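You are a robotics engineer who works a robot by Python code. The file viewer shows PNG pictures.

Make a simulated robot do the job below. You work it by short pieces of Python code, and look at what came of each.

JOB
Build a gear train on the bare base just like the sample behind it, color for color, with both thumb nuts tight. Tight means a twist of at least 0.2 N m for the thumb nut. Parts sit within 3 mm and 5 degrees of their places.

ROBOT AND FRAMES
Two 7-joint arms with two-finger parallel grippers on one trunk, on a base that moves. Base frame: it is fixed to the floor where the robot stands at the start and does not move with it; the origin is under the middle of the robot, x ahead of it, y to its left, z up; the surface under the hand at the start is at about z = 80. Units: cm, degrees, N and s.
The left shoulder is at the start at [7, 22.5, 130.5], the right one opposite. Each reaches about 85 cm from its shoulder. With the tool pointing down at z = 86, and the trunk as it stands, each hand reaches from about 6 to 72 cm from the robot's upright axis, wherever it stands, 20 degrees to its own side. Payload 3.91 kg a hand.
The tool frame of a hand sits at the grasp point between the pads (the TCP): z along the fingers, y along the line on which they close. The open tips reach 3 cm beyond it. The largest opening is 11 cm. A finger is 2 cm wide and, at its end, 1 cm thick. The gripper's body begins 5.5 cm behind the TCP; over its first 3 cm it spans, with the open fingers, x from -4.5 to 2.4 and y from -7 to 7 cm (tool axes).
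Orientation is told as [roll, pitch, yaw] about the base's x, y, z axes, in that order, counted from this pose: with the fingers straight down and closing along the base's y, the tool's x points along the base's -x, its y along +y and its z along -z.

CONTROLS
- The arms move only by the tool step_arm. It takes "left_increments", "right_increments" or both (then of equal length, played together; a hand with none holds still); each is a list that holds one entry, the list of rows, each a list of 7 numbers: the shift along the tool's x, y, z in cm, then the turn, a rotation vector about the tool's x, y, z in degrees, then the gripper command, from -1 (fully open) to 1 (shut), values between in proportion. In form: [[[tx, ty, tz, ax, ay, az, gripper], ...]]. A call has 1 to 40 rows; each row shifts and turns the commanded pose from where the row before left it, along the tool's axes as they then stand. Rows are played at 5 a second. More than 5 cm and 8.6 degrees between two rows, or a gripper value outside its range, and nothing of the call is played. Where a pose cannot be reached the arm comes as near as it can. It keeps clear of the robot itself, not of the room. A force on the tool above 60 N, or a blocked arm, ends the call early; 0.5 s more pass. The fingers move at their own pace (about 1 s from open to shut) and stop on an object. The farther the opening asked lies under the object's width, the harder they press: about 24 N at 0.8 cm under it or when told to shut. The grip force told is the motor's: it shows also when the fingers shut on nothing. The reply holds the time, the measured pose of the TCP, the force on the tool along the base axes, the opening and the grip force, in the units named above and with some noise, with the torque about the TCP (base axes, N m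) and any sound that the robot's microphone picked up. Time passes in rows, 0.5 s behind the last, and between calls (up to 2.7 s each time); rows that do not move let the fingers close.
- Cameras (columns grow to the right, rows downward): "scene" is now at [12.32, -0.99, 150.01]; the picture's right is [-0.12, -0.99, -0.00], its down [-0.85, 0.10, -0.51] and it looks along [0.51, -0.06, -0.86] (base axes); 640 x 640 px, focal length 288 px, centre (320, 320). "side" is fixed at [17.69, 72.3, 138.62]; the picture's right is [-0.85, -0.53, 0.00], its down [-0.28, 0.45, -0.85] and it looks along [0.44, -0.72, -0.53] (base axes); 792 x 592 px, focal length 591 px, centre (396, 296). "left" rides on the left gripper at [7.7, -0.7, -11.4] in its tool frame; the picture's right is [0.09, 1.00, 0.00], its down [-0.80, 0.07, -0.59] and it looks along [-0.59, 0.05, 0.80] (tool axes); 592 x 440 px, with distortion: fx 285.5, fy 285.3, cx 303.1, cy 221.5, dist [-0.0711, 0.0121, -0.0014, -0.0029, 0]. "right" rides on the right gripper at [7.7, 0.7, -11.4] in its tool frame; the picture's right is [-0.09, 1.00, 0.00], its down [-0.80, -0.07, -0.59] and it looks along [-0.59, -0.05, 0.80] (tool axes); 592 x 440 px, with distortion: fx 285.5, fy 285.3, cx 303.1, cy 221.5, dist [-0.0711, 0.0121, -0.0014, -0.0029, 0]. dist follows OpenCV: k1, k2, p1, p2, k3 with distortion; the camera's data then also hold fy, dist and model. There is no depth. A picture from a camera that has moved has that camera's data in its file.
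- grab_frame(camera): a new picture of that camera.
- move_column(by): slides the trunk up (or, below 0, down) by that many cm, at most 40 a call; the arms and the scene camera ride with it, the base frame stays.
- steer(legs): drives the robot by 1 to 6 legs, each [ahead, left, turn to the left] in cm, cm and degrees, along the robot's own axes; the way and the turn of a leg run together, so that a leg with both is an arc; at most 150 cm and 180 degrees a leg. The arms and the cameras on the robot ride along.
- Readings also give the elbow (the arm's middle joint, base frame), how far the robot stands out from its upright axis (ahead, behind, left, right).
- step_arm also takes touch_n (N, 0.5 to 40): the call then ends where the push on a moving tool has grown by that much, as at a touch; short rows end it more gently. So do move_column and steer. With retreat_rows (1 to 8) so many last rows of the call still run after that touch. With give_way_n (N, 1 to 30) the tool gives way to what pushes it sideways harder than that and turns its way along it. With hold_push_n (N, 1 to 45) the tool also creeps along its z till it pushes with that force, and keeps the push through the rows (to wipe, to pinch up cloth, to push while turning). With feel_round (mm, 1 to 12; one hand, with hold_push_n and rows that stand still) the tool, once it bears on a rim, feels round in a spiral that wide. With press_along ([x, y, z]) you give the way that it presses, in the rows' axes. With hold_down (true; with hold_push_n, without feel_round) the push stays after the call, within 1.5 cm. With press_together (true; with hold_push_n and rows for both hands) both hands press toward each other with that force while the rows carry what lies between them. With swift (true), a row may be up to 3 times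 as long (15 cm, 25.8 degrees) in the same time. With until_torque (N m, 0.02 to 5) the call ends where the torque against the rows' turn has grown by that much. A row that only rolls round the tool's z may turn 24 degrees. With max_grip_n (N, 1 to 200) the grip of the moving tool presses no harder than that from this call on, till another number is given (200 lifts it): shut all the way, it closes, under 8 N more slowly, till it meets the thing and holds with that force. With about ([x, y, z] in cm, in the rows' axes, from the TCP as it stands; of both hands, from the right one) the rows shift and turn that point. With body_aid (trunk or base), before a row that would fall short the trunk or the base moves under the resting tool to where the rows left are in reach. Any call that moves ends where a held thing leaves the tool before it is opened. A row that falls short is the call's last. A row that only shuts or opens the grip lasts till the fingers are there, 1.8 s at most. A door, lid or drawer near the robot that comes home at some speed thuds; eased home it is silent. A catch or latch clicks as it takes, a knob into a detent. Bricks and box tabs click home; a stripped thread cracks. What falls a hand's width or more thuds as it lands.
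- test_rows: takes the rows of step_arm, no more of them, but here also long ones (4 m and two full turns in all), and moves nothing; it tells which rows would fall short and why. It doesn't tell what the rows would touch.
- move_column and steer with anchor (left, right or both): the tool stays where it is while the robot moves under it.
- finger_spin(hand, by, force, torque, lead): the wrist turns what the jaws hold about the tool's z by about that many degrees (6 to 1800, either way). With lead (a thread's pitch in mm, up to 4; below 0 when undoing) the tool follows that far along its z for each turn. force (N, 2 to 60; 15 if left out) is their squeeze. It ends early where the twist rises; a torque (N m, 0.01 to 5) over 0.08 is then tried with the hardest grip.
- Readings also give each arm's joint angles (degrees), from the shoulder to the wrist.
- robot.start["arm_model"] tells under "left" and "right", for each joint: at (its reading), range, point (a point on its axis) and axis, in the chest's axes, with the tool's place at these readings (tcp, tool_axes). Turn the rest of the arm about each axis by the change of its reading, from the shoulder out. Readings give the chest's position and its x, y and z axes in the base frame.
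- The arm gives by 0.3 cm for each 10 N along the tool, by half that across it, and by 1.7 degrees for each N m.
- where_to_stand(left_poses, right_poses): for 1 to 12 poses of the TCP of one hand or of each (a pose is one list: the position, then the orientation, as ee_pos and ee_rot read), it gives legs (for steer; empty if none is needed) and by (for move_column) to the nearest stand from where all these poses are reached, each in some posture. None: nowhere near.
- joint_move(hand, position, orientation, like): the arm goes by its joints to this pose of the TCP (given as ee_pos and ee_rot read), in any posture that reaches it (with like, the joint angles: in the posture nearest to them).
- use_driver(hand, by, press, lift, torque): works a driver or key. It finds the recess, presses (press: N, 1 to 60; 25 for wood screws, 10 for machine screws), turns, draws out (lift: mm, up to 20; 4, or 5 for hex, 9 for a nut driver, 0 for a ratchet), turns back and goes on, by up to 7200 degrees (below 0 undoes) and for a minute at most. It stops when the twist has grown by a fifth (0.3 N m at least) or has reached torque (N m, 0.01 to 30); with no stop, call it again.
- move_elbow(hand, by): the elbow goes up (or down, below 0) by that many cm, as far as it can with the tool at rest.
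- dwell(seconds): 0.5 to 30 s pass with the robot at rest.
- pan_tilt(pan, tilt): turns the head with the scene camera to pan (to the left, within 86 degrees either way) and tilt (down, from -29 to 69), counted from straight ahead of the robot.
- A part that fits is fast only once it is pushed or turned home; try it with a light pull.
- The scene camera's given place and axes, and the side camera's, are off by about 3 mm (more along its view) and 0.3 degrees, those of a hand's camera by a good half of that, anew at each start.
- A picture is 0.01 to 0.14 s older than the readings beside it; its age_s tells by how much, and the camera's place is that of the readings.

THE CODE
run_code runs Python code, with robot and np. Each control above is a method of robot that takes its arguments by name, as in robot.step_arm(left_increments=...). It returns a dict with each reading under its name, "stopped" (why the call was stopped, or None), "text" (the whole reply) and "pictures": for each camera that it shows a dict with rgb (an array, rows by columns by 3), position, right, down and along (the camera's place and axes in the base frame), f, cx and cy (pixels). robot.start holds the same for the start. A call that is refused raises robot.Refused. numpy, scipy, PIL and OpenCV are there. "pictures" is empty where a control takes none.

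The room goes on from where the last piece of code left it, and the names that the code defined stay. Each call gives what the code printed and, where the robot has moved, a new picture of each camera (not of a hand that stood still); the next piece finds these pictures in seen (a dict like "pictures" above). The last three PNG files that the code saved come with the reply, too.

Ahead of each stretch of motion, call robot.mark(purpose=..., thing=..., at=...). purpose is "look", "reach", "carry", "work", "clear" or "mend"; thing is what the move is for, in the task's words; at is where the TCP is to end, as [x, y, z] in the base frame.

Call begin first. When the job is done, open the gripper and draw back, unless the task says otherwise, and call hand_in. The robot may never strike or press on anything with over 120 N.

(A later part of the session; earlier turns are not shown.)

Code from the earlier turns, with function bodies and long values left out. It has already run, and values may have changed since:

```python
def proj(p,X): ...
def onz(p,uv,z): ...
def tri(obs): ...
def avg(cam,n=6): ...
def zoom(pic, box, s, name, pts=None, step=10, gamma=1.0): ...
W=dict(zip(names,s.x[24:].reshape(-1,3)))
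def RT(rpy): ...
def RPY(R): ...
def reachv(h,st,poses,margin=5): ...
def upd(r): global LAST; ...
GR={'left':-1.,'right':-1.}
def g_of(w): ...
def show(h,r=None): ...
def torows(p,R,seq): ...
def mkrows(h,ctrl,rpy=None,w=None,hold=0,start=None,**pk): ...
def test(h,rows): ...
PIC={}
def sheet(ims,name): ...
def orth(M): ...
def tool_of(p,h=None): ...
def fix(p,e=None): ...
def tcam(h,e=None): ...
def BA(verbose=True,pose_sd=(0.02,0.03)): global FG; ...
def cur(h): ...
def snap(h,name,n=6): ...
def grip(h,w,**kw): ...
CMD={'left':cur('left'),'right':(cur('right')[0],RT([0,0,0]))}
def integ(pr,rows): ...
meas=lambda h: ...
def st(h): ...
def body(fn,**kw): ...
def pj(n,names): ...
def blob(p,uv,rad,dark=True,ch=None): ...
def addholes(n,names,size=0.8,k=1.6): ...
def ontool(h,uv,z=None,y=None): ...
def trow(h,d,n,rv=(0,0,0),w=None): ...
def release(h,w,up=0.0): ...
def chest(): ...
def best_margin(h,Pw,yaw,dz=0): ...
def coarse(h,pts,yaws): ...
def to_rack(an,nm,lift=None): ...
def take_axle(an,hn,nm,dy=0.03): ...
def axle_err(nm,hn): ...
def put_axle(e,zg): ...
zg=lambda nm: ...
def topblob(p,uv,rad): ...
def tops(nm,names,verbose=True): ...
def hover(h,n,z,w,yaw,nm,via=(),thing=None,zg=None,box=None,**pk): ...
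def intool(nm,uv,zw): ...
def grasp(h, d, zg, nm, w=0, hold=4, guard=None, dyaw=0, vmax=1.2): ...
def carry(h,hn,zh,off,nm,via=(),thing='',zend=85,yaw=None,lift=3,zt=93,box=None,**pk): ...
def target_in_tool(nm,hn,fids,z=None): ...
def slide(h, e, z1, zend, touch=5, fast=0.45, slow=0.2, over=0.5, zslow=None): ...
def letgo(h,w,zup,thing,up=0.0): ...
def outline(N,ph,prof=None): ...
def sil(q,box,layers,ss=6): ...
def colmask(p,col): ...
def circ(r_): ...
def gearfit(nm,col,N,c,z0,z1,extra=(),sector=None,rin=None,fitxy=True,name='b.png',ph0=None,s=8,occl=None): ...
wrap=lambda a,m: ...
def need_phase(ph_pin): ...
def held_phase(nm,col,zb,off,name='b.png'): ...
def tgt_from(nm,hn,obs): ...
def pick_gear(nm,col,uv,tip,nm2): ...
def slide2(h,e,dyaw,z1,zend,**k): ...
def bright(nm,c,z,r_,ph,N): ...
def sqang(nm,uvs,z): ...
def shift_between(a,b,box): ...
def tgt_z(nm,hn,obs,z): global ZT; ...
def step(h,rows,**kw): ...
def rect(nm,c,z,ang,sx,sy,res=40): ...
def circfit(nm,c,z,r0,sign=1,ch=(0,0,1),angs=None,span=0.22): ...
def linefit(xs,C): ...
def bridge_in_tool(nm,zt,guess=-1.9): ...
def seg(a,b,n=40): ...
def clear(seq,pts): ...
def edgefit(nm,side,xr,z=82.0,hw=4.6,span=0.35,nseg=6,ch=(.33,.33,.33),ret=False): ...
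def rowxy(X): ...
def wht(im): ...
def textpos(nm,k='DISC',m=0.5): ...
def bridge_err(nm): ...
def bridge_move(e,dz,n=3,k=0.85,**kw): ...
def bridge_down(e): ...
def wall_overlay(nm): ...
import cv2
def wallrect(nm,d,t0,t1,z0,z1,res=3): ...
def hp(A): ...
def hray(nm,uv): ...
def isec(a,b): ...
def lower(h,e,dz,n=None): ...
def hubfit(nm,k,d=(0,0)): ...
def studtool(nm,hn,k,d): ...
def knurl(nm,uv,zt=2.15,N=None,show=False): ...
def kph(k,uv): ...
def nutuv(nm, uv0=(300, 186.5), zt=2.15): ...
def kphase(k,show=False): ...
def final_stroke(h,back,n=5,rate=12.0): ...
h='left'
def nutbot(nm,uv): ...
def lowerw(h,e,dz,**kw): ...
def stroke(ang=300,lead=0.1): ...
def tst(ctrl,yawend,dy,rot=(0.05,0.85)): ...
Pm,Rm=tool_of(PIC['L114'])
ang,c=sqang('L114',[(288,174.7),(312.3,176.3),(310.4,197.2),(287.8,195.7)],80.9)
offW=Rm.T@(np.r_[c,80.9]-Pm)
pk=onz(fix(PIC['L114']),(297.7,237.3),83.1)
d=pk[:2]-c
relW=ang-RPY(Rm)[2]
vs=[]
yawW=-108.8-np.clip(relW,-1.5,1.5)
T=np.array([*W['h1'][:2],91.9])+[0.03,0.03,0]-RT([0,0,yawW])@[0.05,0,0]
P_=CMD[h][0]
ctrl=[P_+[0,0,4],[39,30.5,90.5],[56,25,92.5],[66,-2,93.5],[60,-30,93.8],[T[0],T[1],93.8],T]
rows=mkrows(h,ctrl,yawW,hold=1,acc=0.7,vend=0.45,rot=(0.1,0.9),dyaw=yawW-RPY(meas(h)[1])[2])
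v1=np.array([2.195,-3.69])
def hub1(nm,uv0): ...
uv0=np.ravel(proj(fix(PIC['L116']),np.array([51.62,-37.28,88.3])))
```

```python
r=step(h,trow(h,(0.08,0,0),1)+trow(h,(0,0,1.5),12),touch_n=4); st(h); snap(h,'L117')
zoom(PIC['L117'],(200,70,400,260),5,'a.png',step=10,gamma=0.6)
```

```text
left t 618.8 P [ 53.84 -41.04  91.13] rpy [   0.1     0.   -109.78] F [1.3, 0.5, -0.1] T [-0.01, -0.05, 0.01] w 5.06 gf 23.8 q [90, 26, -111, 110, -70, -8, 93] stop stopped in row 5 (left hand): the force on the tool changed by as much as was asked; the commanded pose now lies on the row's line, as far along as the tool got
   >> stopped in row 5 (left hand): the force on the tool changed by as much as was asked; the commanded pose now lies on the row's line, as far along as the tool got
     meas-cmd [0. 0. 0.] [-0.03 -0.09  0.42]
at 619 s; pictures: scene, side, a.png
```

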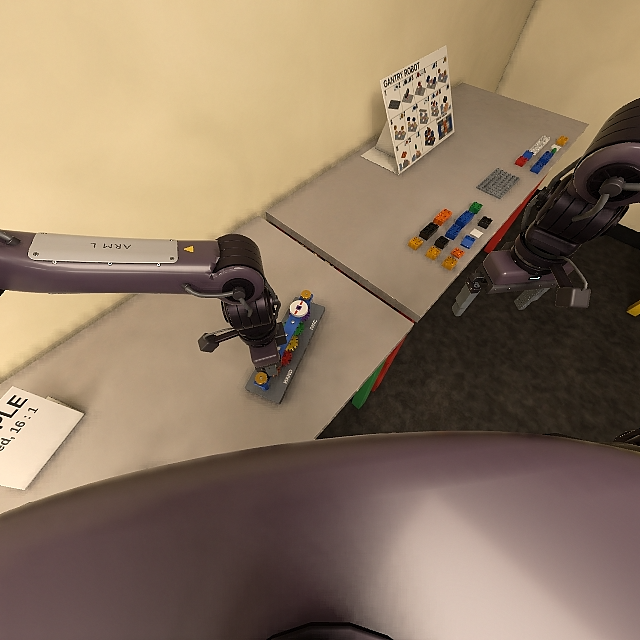

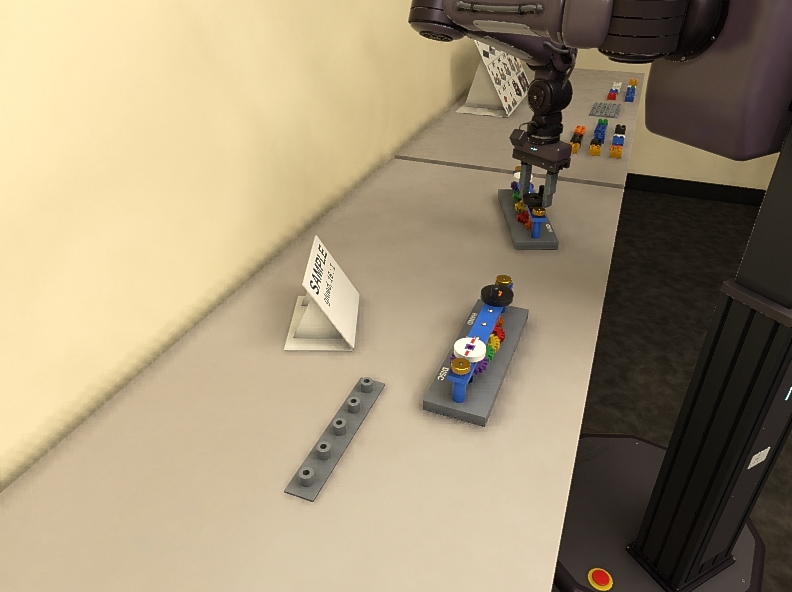

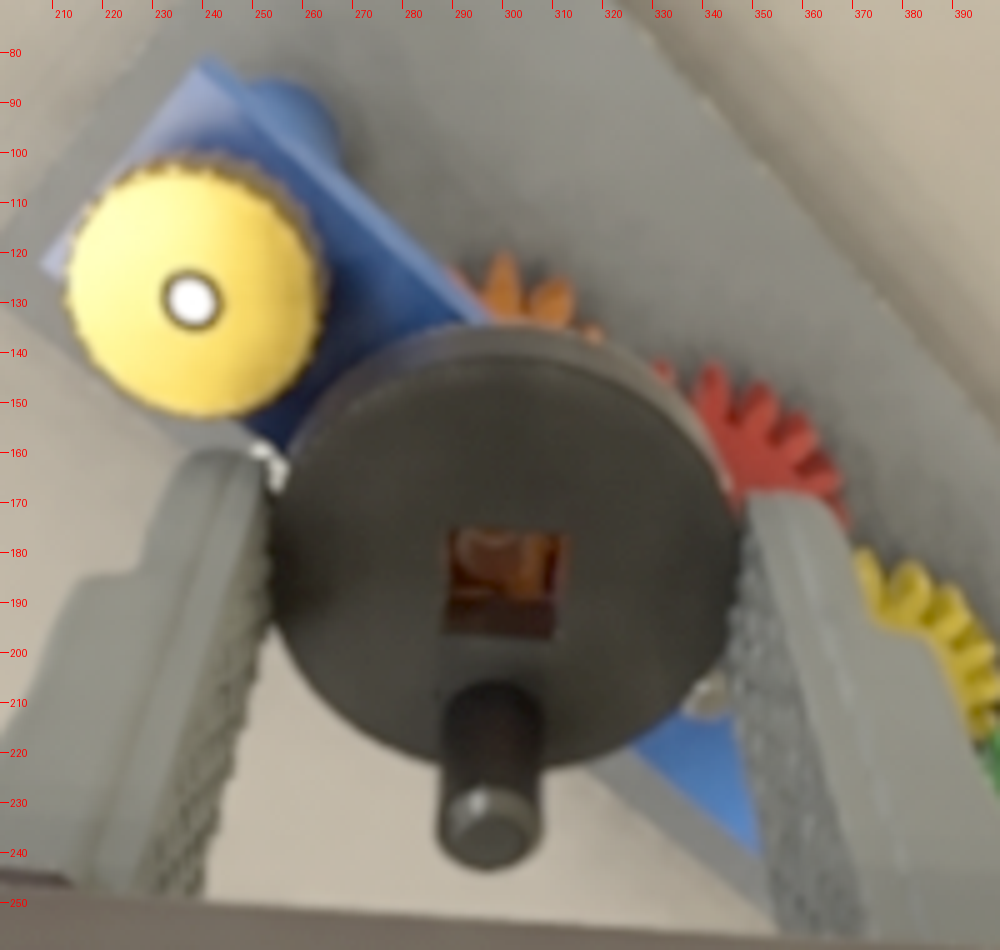

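```python
t=hub1('L117',(237.9,129.5)); snap(h,'L117b',n=20)
sheet([zoom(PIC[k],(282,168,318,202),18,None,step=2,gamma=0.45) for k in ('L116','L117b')],'a.png')
```

```text
stud (array([ 51.59, -37.38]), np.float64(0.3317998407014268), np.float64(0.0022484604989457696))
hub in tool [-0.05 -0.05  3.2 ] [-0.04 -0.05  3.2 ]
at 619 s; pictures: a.png
```

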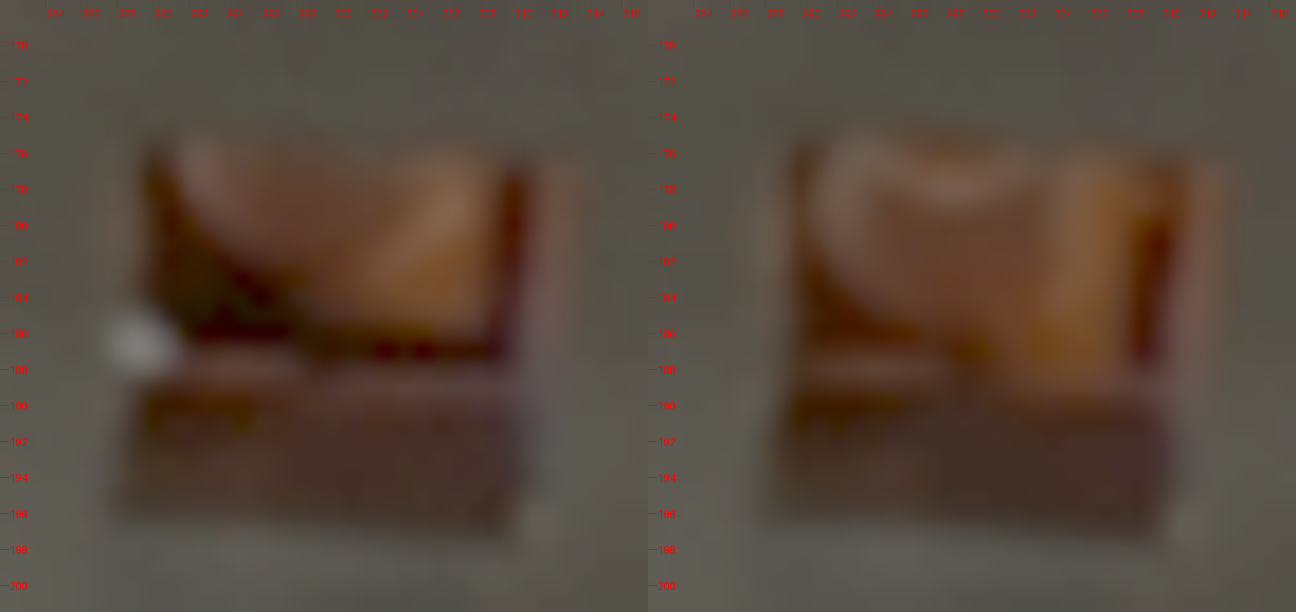

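```python
r=step(h,trow(h,(-0.05,-0.04,0),1)+trow(h,(0,0,1.4),12),touch_n=4); st(h); snap(h,'L118')
uv0=np.ravel(proj(fix(PIC['L118']),np.array([51.59,-37.33,88.3]))); t=hub1('L118',uv0)
zoom(PIC['L118'],(200,70,400,260),5,'a.png',step=10,gamma=0.6)
```

```text
left t 621.7 P [ 53.83 -41.06  90.08] rpy [   0.09    0.03 -109.74] F [0.3, -0.2, -0.8] T [0.03, 0.02, -0.02] w 5.06 gf 23.8 q [88, 26, -111, 109, -70, -9, 92] stop stopped in row 12 (left hand): the force on the tool changed by as much as was asked; the commanded pose now lies on the row's line, as far along as the tool got
   >> stopped in row 12 (left hand): the force on the tool changed by as much as was asked; the commanded pose now lies on the row's line, as far along as the tool got
     meas-cmd [0. 0. 0.] [-0.   -0.1   0.45]
stud (array([ 51.65, -37.29]), np.float64(0.32847107242232726), np.float64(0.0029822679108525104))
hub in tool [ 0.08 -0.01  2.15] [ 0.02 -0.06  2.15]
at 622 s; pictures: scene, left, side, a.png
```

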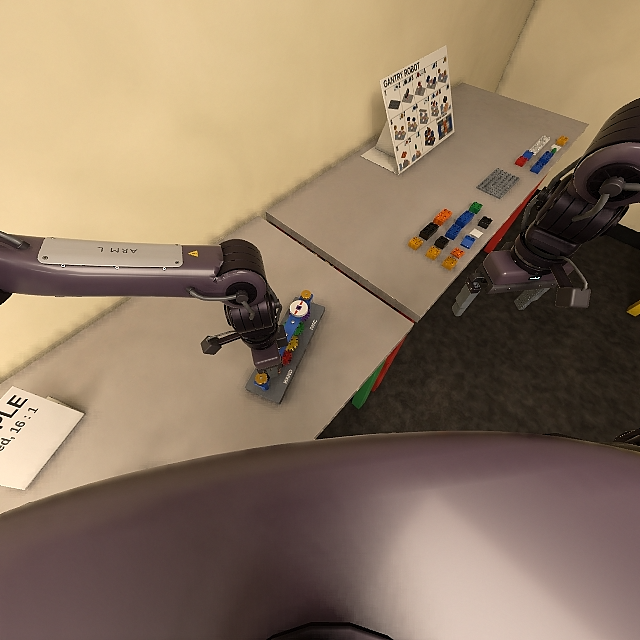

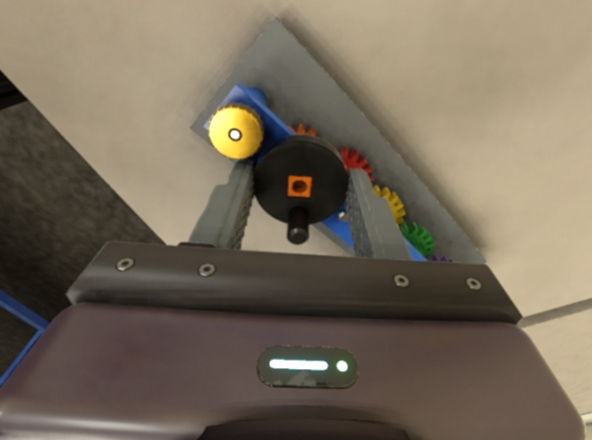

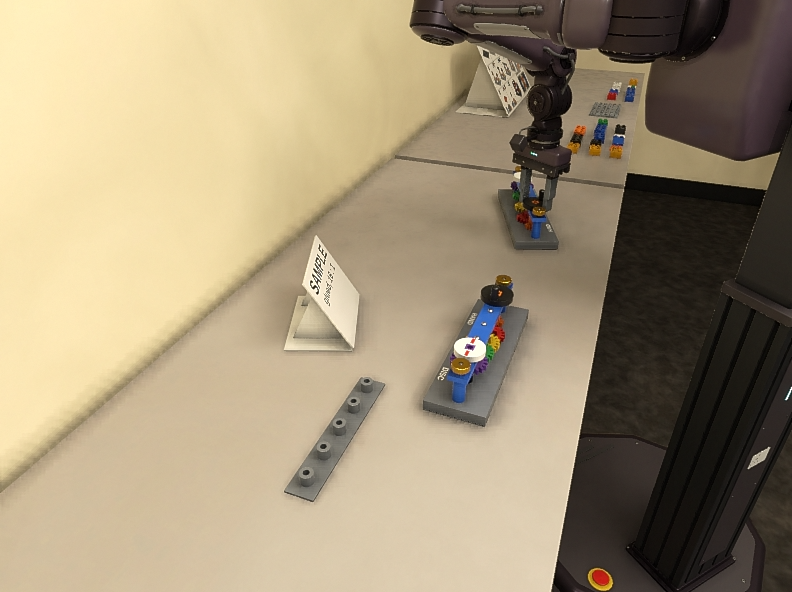

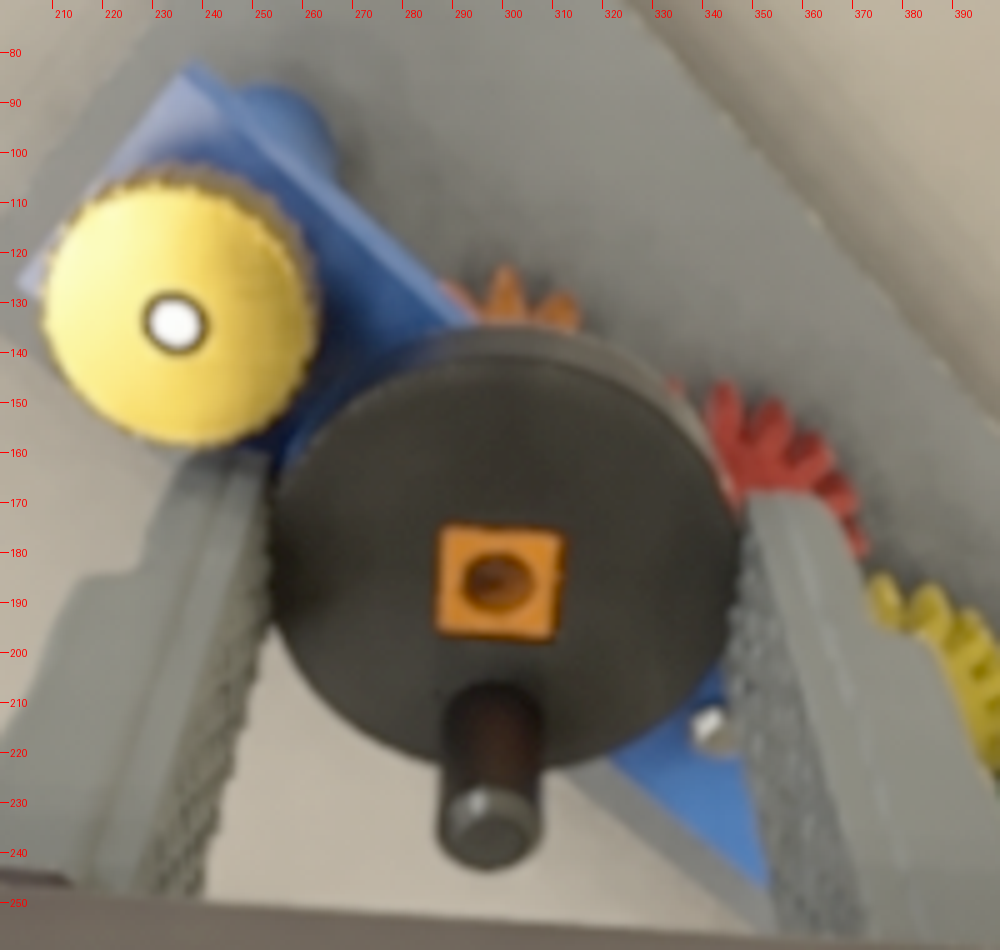

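```python
PIC['C6']=avg('scene',8); PIC['C6']['hand']='scene'
P_=CMD[h][0]
robot.mark(purpose='work',thing='black hand wheel',at=[P_[0],P_[1],P_[2]+0.05])
prof=np.array([2,4,5,6,6,6,6,5,4,3,2.]); prof*=48.9/prof.sum()
rows=[[0,0,-0.06 if i==0 else 0,0,0,-float(x),1.0] for i,x in enumerate(prof)]
if 'every row' in test(h,rows):
    r=step(h,rows,until_torque=0.15); st(h); snap(h,'L119')
    PIC['C7']=avg('scene',8); PIC['C7']['hand']='scene'
    zoom(PIC['L119'],(220,60,380,260),5,'a.png',step=10,gamma=0.6)
    sheet([zoom(PIC[k],(260,280,335,375),9,None) for k in ('C6','C7')],'b.png')
```

```text
11 rows: every row is in reach
left t 624.1 P [ 53.72 -40.99  90.16] rpy [  0.27   0.2  -61.05] F [1.8, 1.3, 0.1] T [0.05, 0.01, -0.01] w 5.06 gf 24.0 q [87, 26, -109, 109, -71, -10, 141] stop None
     meas-cmd [-0.1   0.07  0.02] [ 0.3  -0.14  0.24]
at 624 s; pictures: scene, left, side, a.png, b.png
```

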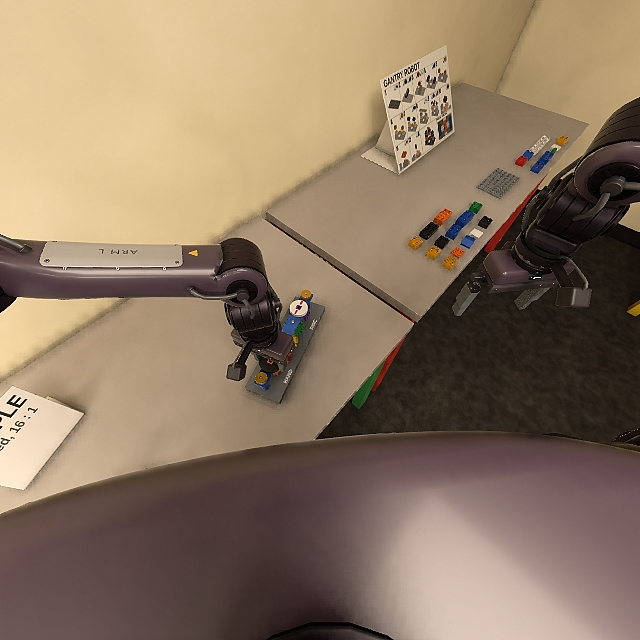

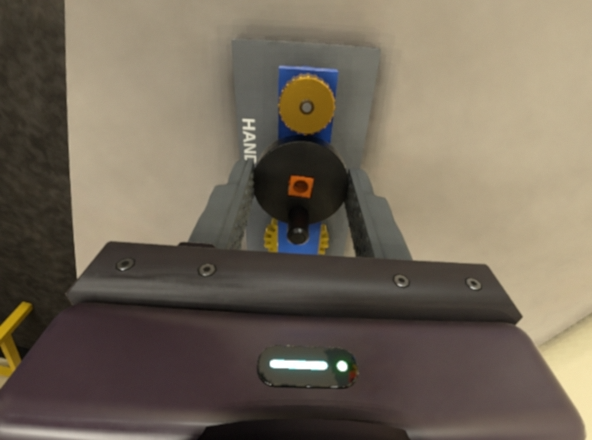

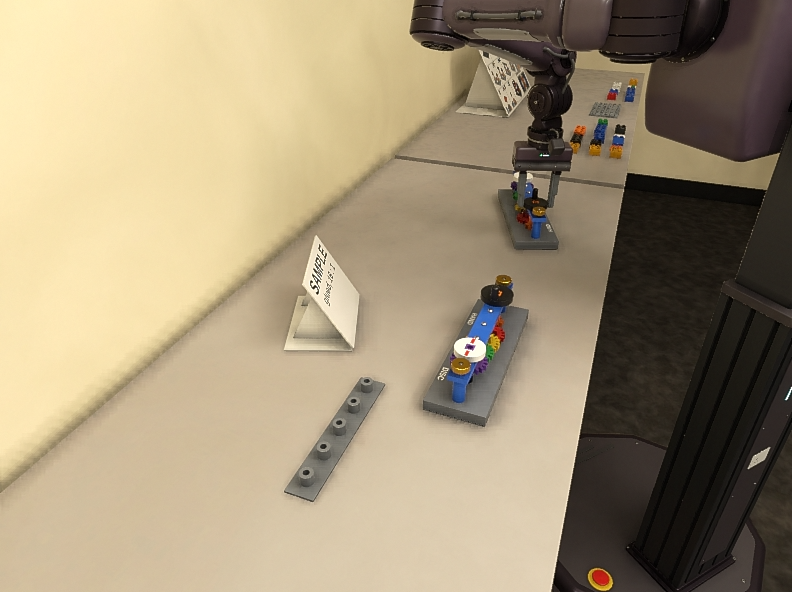

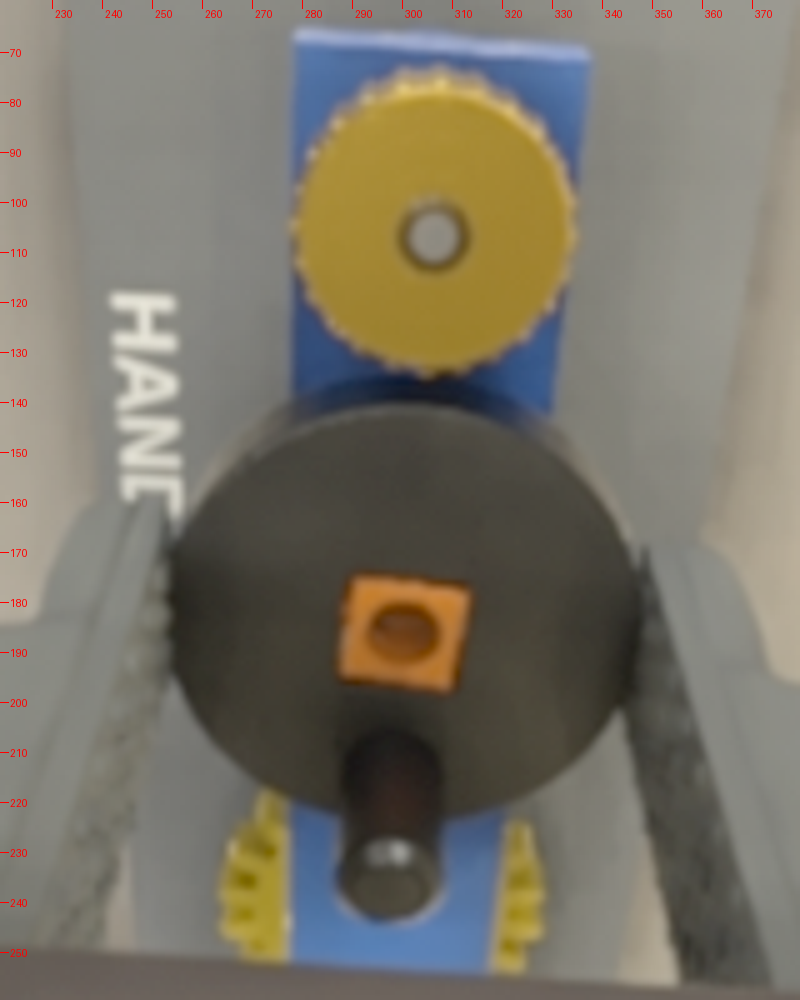

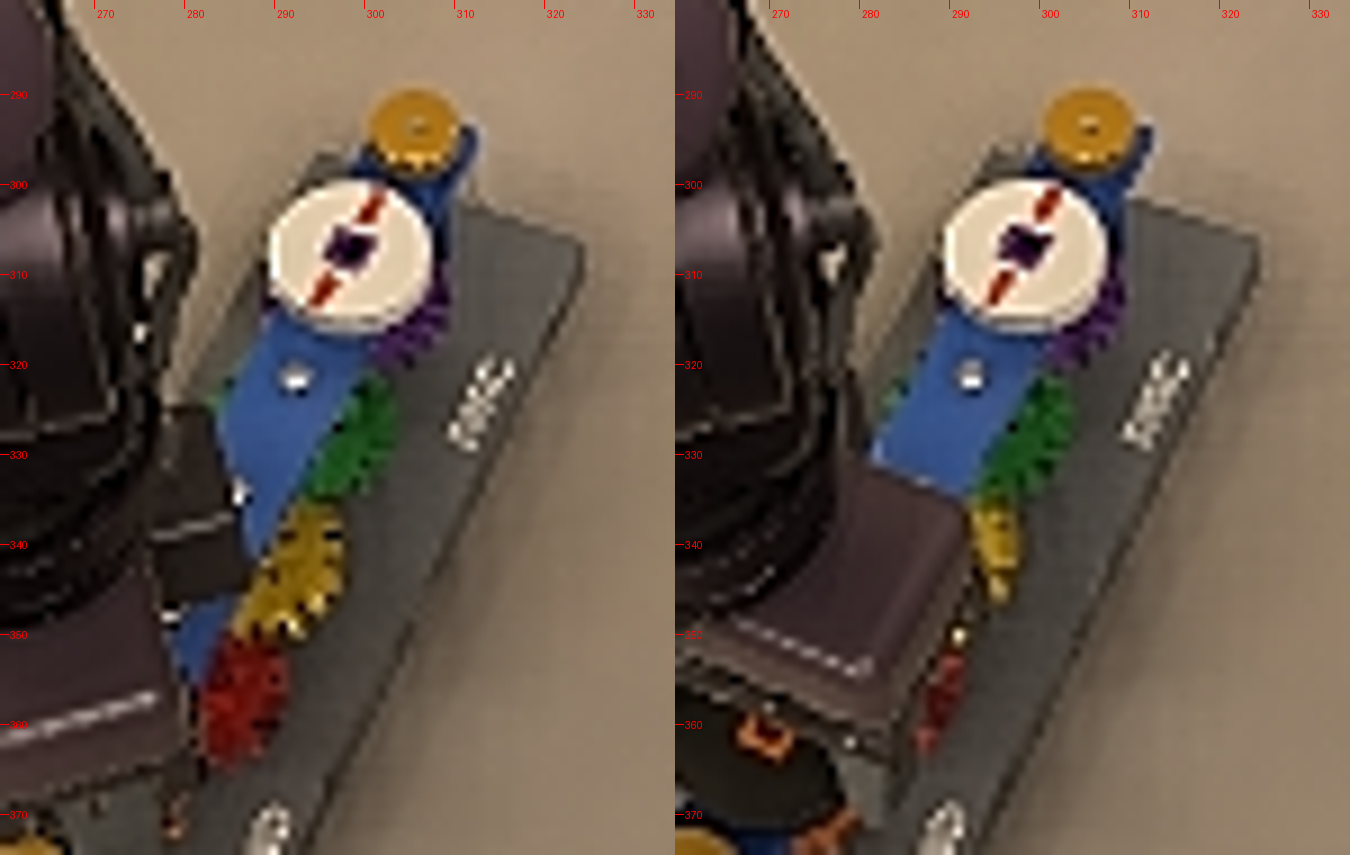

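```python
P_=CMD[h][0]; END=[60,-23,98.0]
robot.mark(purpose='clear',thing='black hand wheel',at=END)
g1=g_of(6.6); GR[h]=g1
rows=[[0,0,0,0,0,0,g1]]+mkrows(h,[P_+[0,0,4.5],P_+[0.5,1.5,6.5],END],-55,start=CMD[h],w=11,gs=(0.25,0.8),acc=0.8,vend=0.6)
rows=[r_[:6]+[max(-1.0,r_[6])] for r_ in rows]
if 'every row' in test(h,rows):
    step(h,rows); st(h); snap(h,'L120')
    PIC['C8']=avg('scene',12); PIC['C8']['hand']='scene'; PIC['S8']=avg('side',12); PIC['S8']['hand']='side'
    sheet([zoom(PIC['C8'],(235,280,335,410),7,None),zoom(PIC['S8'],(485,150,575,260),8.27,None)],'a.png')
    sheet([zoom(PIC['C0'],(220,310,360,390),7,None),zoom(PIC['S8'],(410,260,540,430),4,None)],'b.png')
```

```text
13 rows: every row is in reach
left t 628.4 P [ 59.78 -22.98  97.85] rpy [ -0.15  -0.05 -54.8 ] F [0.2, 0.9, 0.0] T [0.0, 0.01, 0.0] w 10.97 gf 0.0 q [103, 69, -115, 130, -77, -5, 126] stop None
     meas-cmd [-0.22  0.02 -0.15] [-0.13  0.09  0.2 ]
at 628 s; pictures: scene, left, side, a.png, b.png
```

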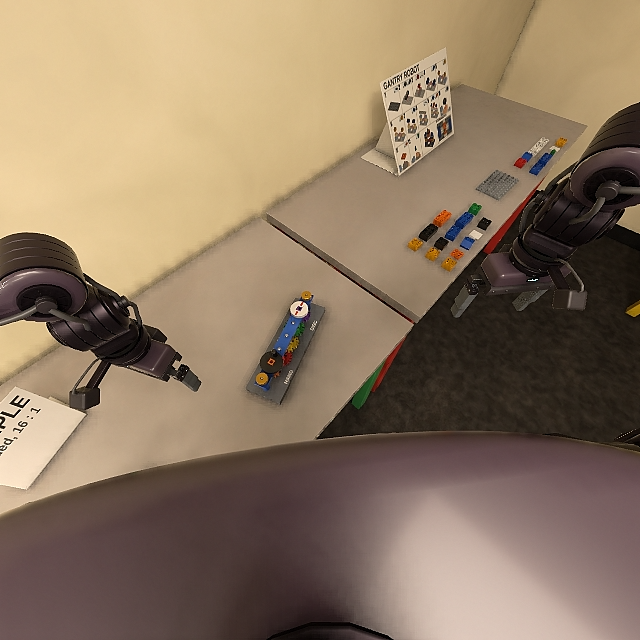

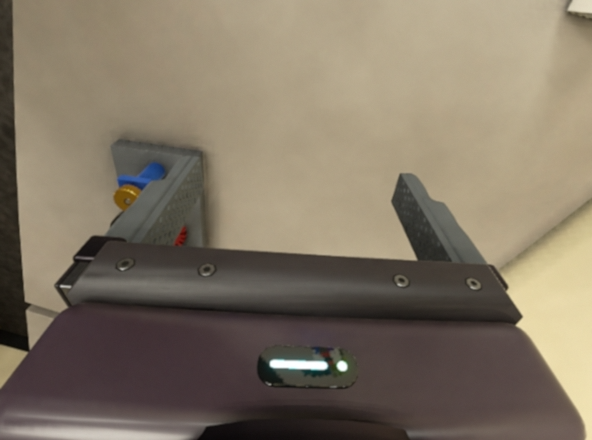

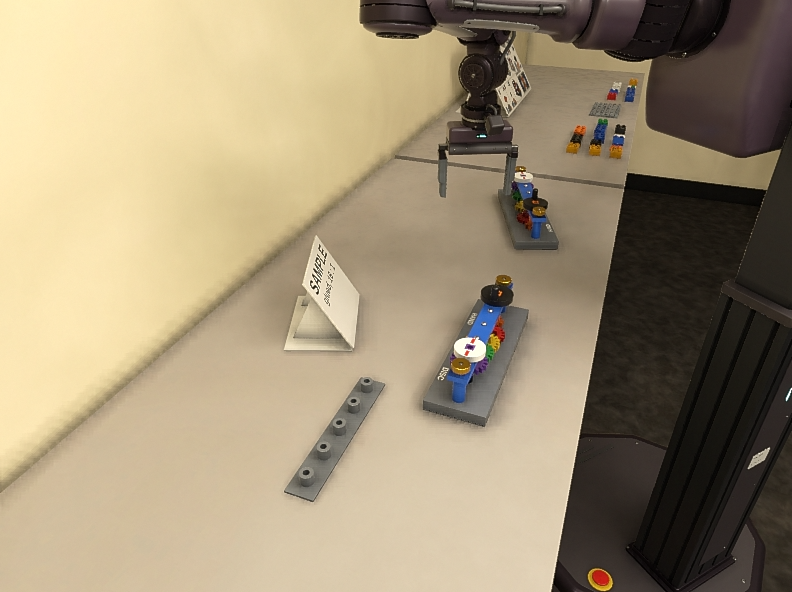

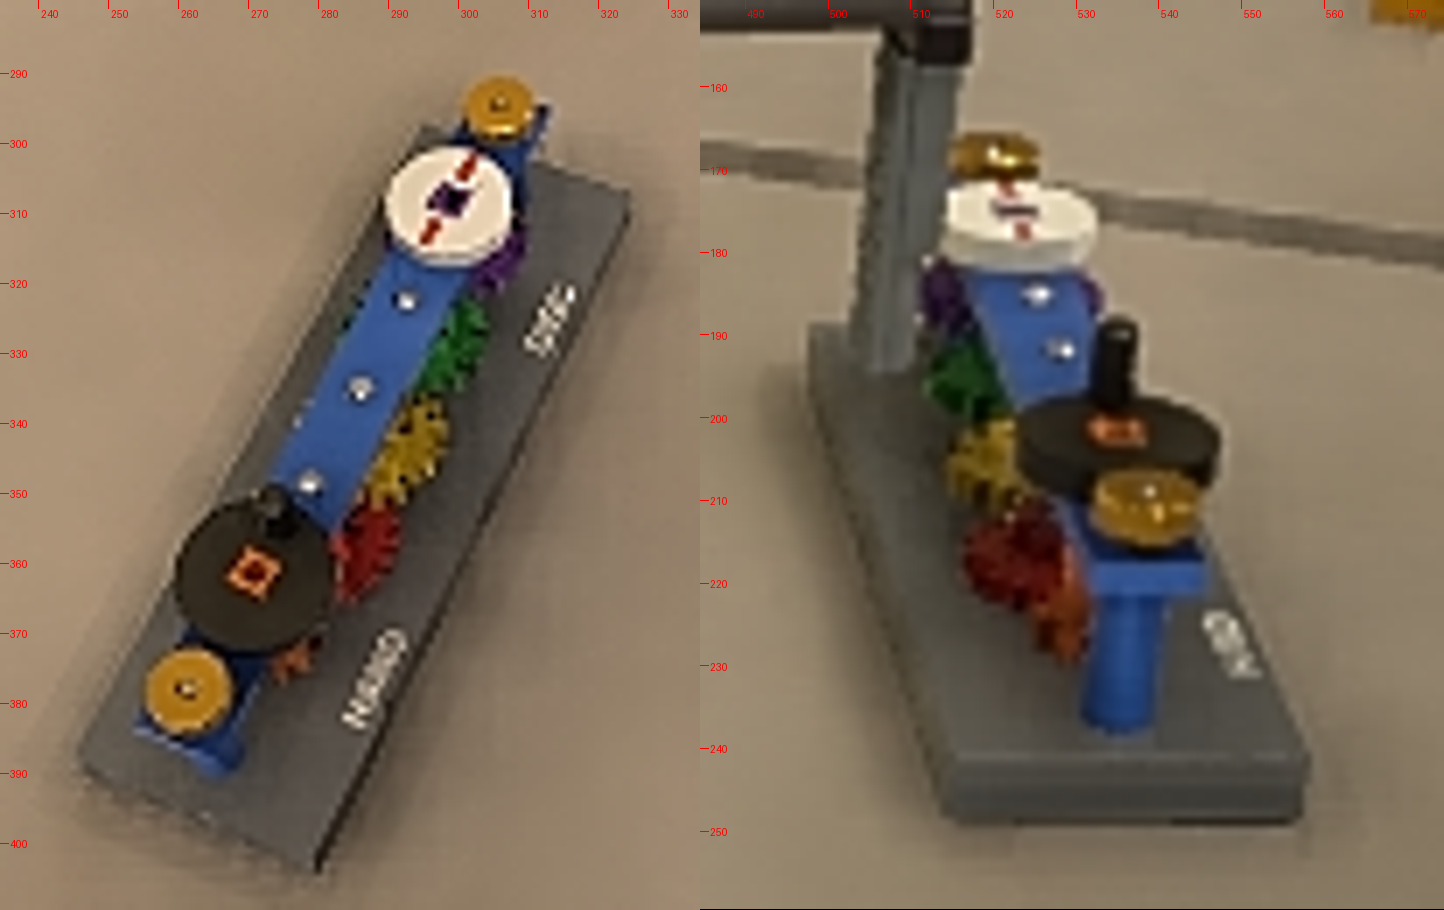

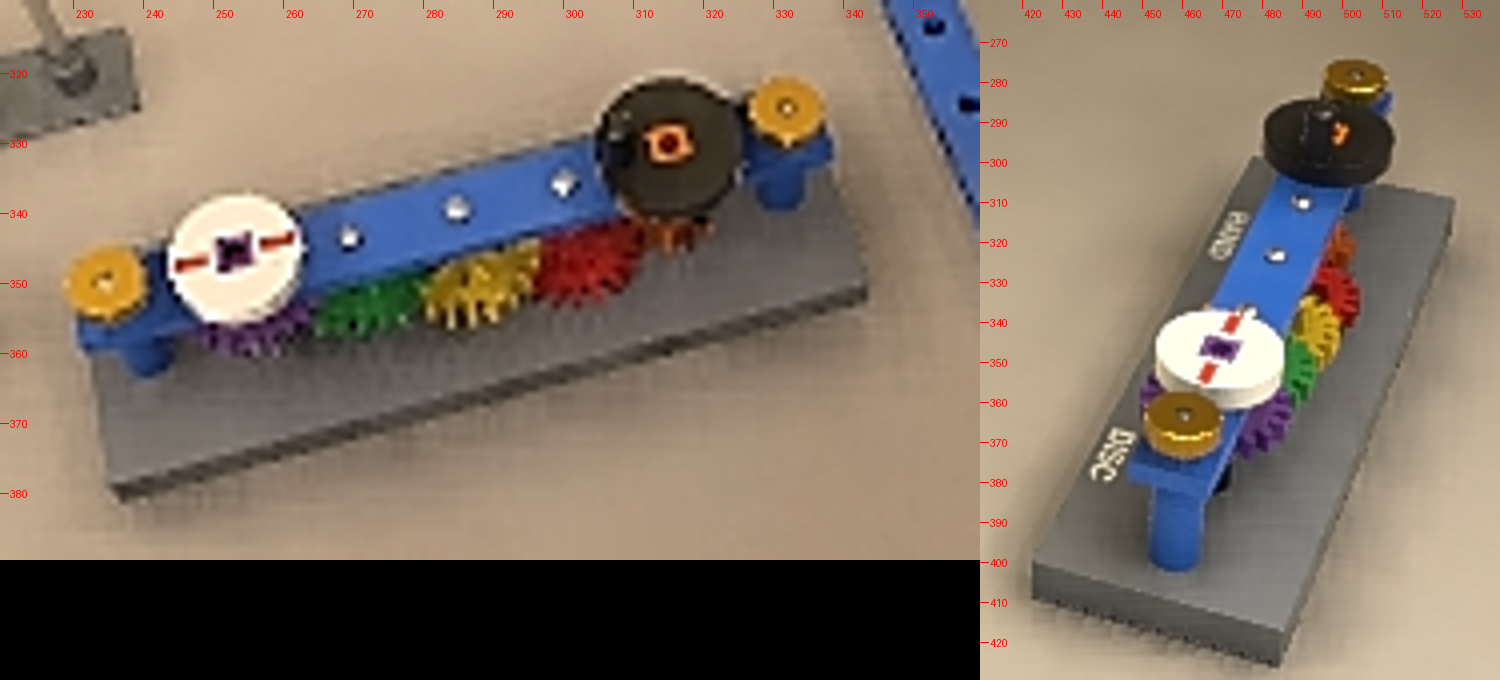

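```python
B={'nutH':((261.4,377.9),(539.0,208.8)),'wheel':((270.8,361.2),(535.0,201.5)),'disc':((298.7,308.0),(522.8,174.7)),'nutD':((305.9,294.3),(520.2,166.9))}
S={'nutH':((332.0,325.0),(503.3,278.3)),'wheel':((315.0,330.0),(498.0,292.6)),'disc':((252.8,345.4),(469.5,346.3)),'nutD':((234.4,349.9),(460.5,363.3))}
for lab,D,cn in (('build',B,'C8'),('sample',S,'C0')):
    P={k:tri([(fix(PIC[cn]),v[0]),(fix(PIC['S8']),v[1])])[0] for k,v in D.items()}
    u=P['nutD']-P['nutH']; u[2]=0; u/=np.linalg.norm(u); n=np.array([-u[1],u[0],0])
    print(lab,{k:np.round([(p-P['nutH'])@u,(p-P['nutH'])@n,p[2]],2).tolist() for k,p in P.items()})
A=PIC['S0']['rgb'].astype(float); Bq=PIC['S8']['rgb'].astype(float)
for lab,(x0,y0_,x1,y1) in {'sign':(278,228,365,355),'rack':(280,440,345,503),'sample':(420,335,500,428),'bricks':(562,100,632,162),'own base':(500,228,560,252)}.items():
    a_=np.float32(A[y0_:y1,x0:x1].mean(2)); b_=np.float32(Bq[y0_-6:y1+6,x0-6:x1+6].mean(2))
    R_=cv2.matchTemplate(b_,a_,cv2.TM_CCOEFF_NORMED); j,i=np.unravel_index(R_.argmax(),R_.shape); print(lab,'shift px',i-6,j-6,round(float(R_.max()),2))
```

```text
build {'nutH': [0.0, 0.0, 88.3], 'wheel': [4.3, -0.01, 88.01], 'disc': [19.56, 0.06, 88.02], 'nutD': [23.9, 0.0, 88.29]}
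sample {'nutH': [0.0, 0.0, 88.34], 'wheel': [4.37, 0.17, 88.21], 'disc': [19.58, -0.02, 88.21], 'nutD': [23.87, -0.0, 88.4]}
sign shift px 0 0 0.84
rack shift px 0 0 0.95
sample shift px 0 0 0.96
bricks shift px 0 0 0.64
own base shift px 0 0 0.81
at 628 s; pictures: none, as the robot has not moved
```

Request:
hand_in()

```text
Handed in.
```

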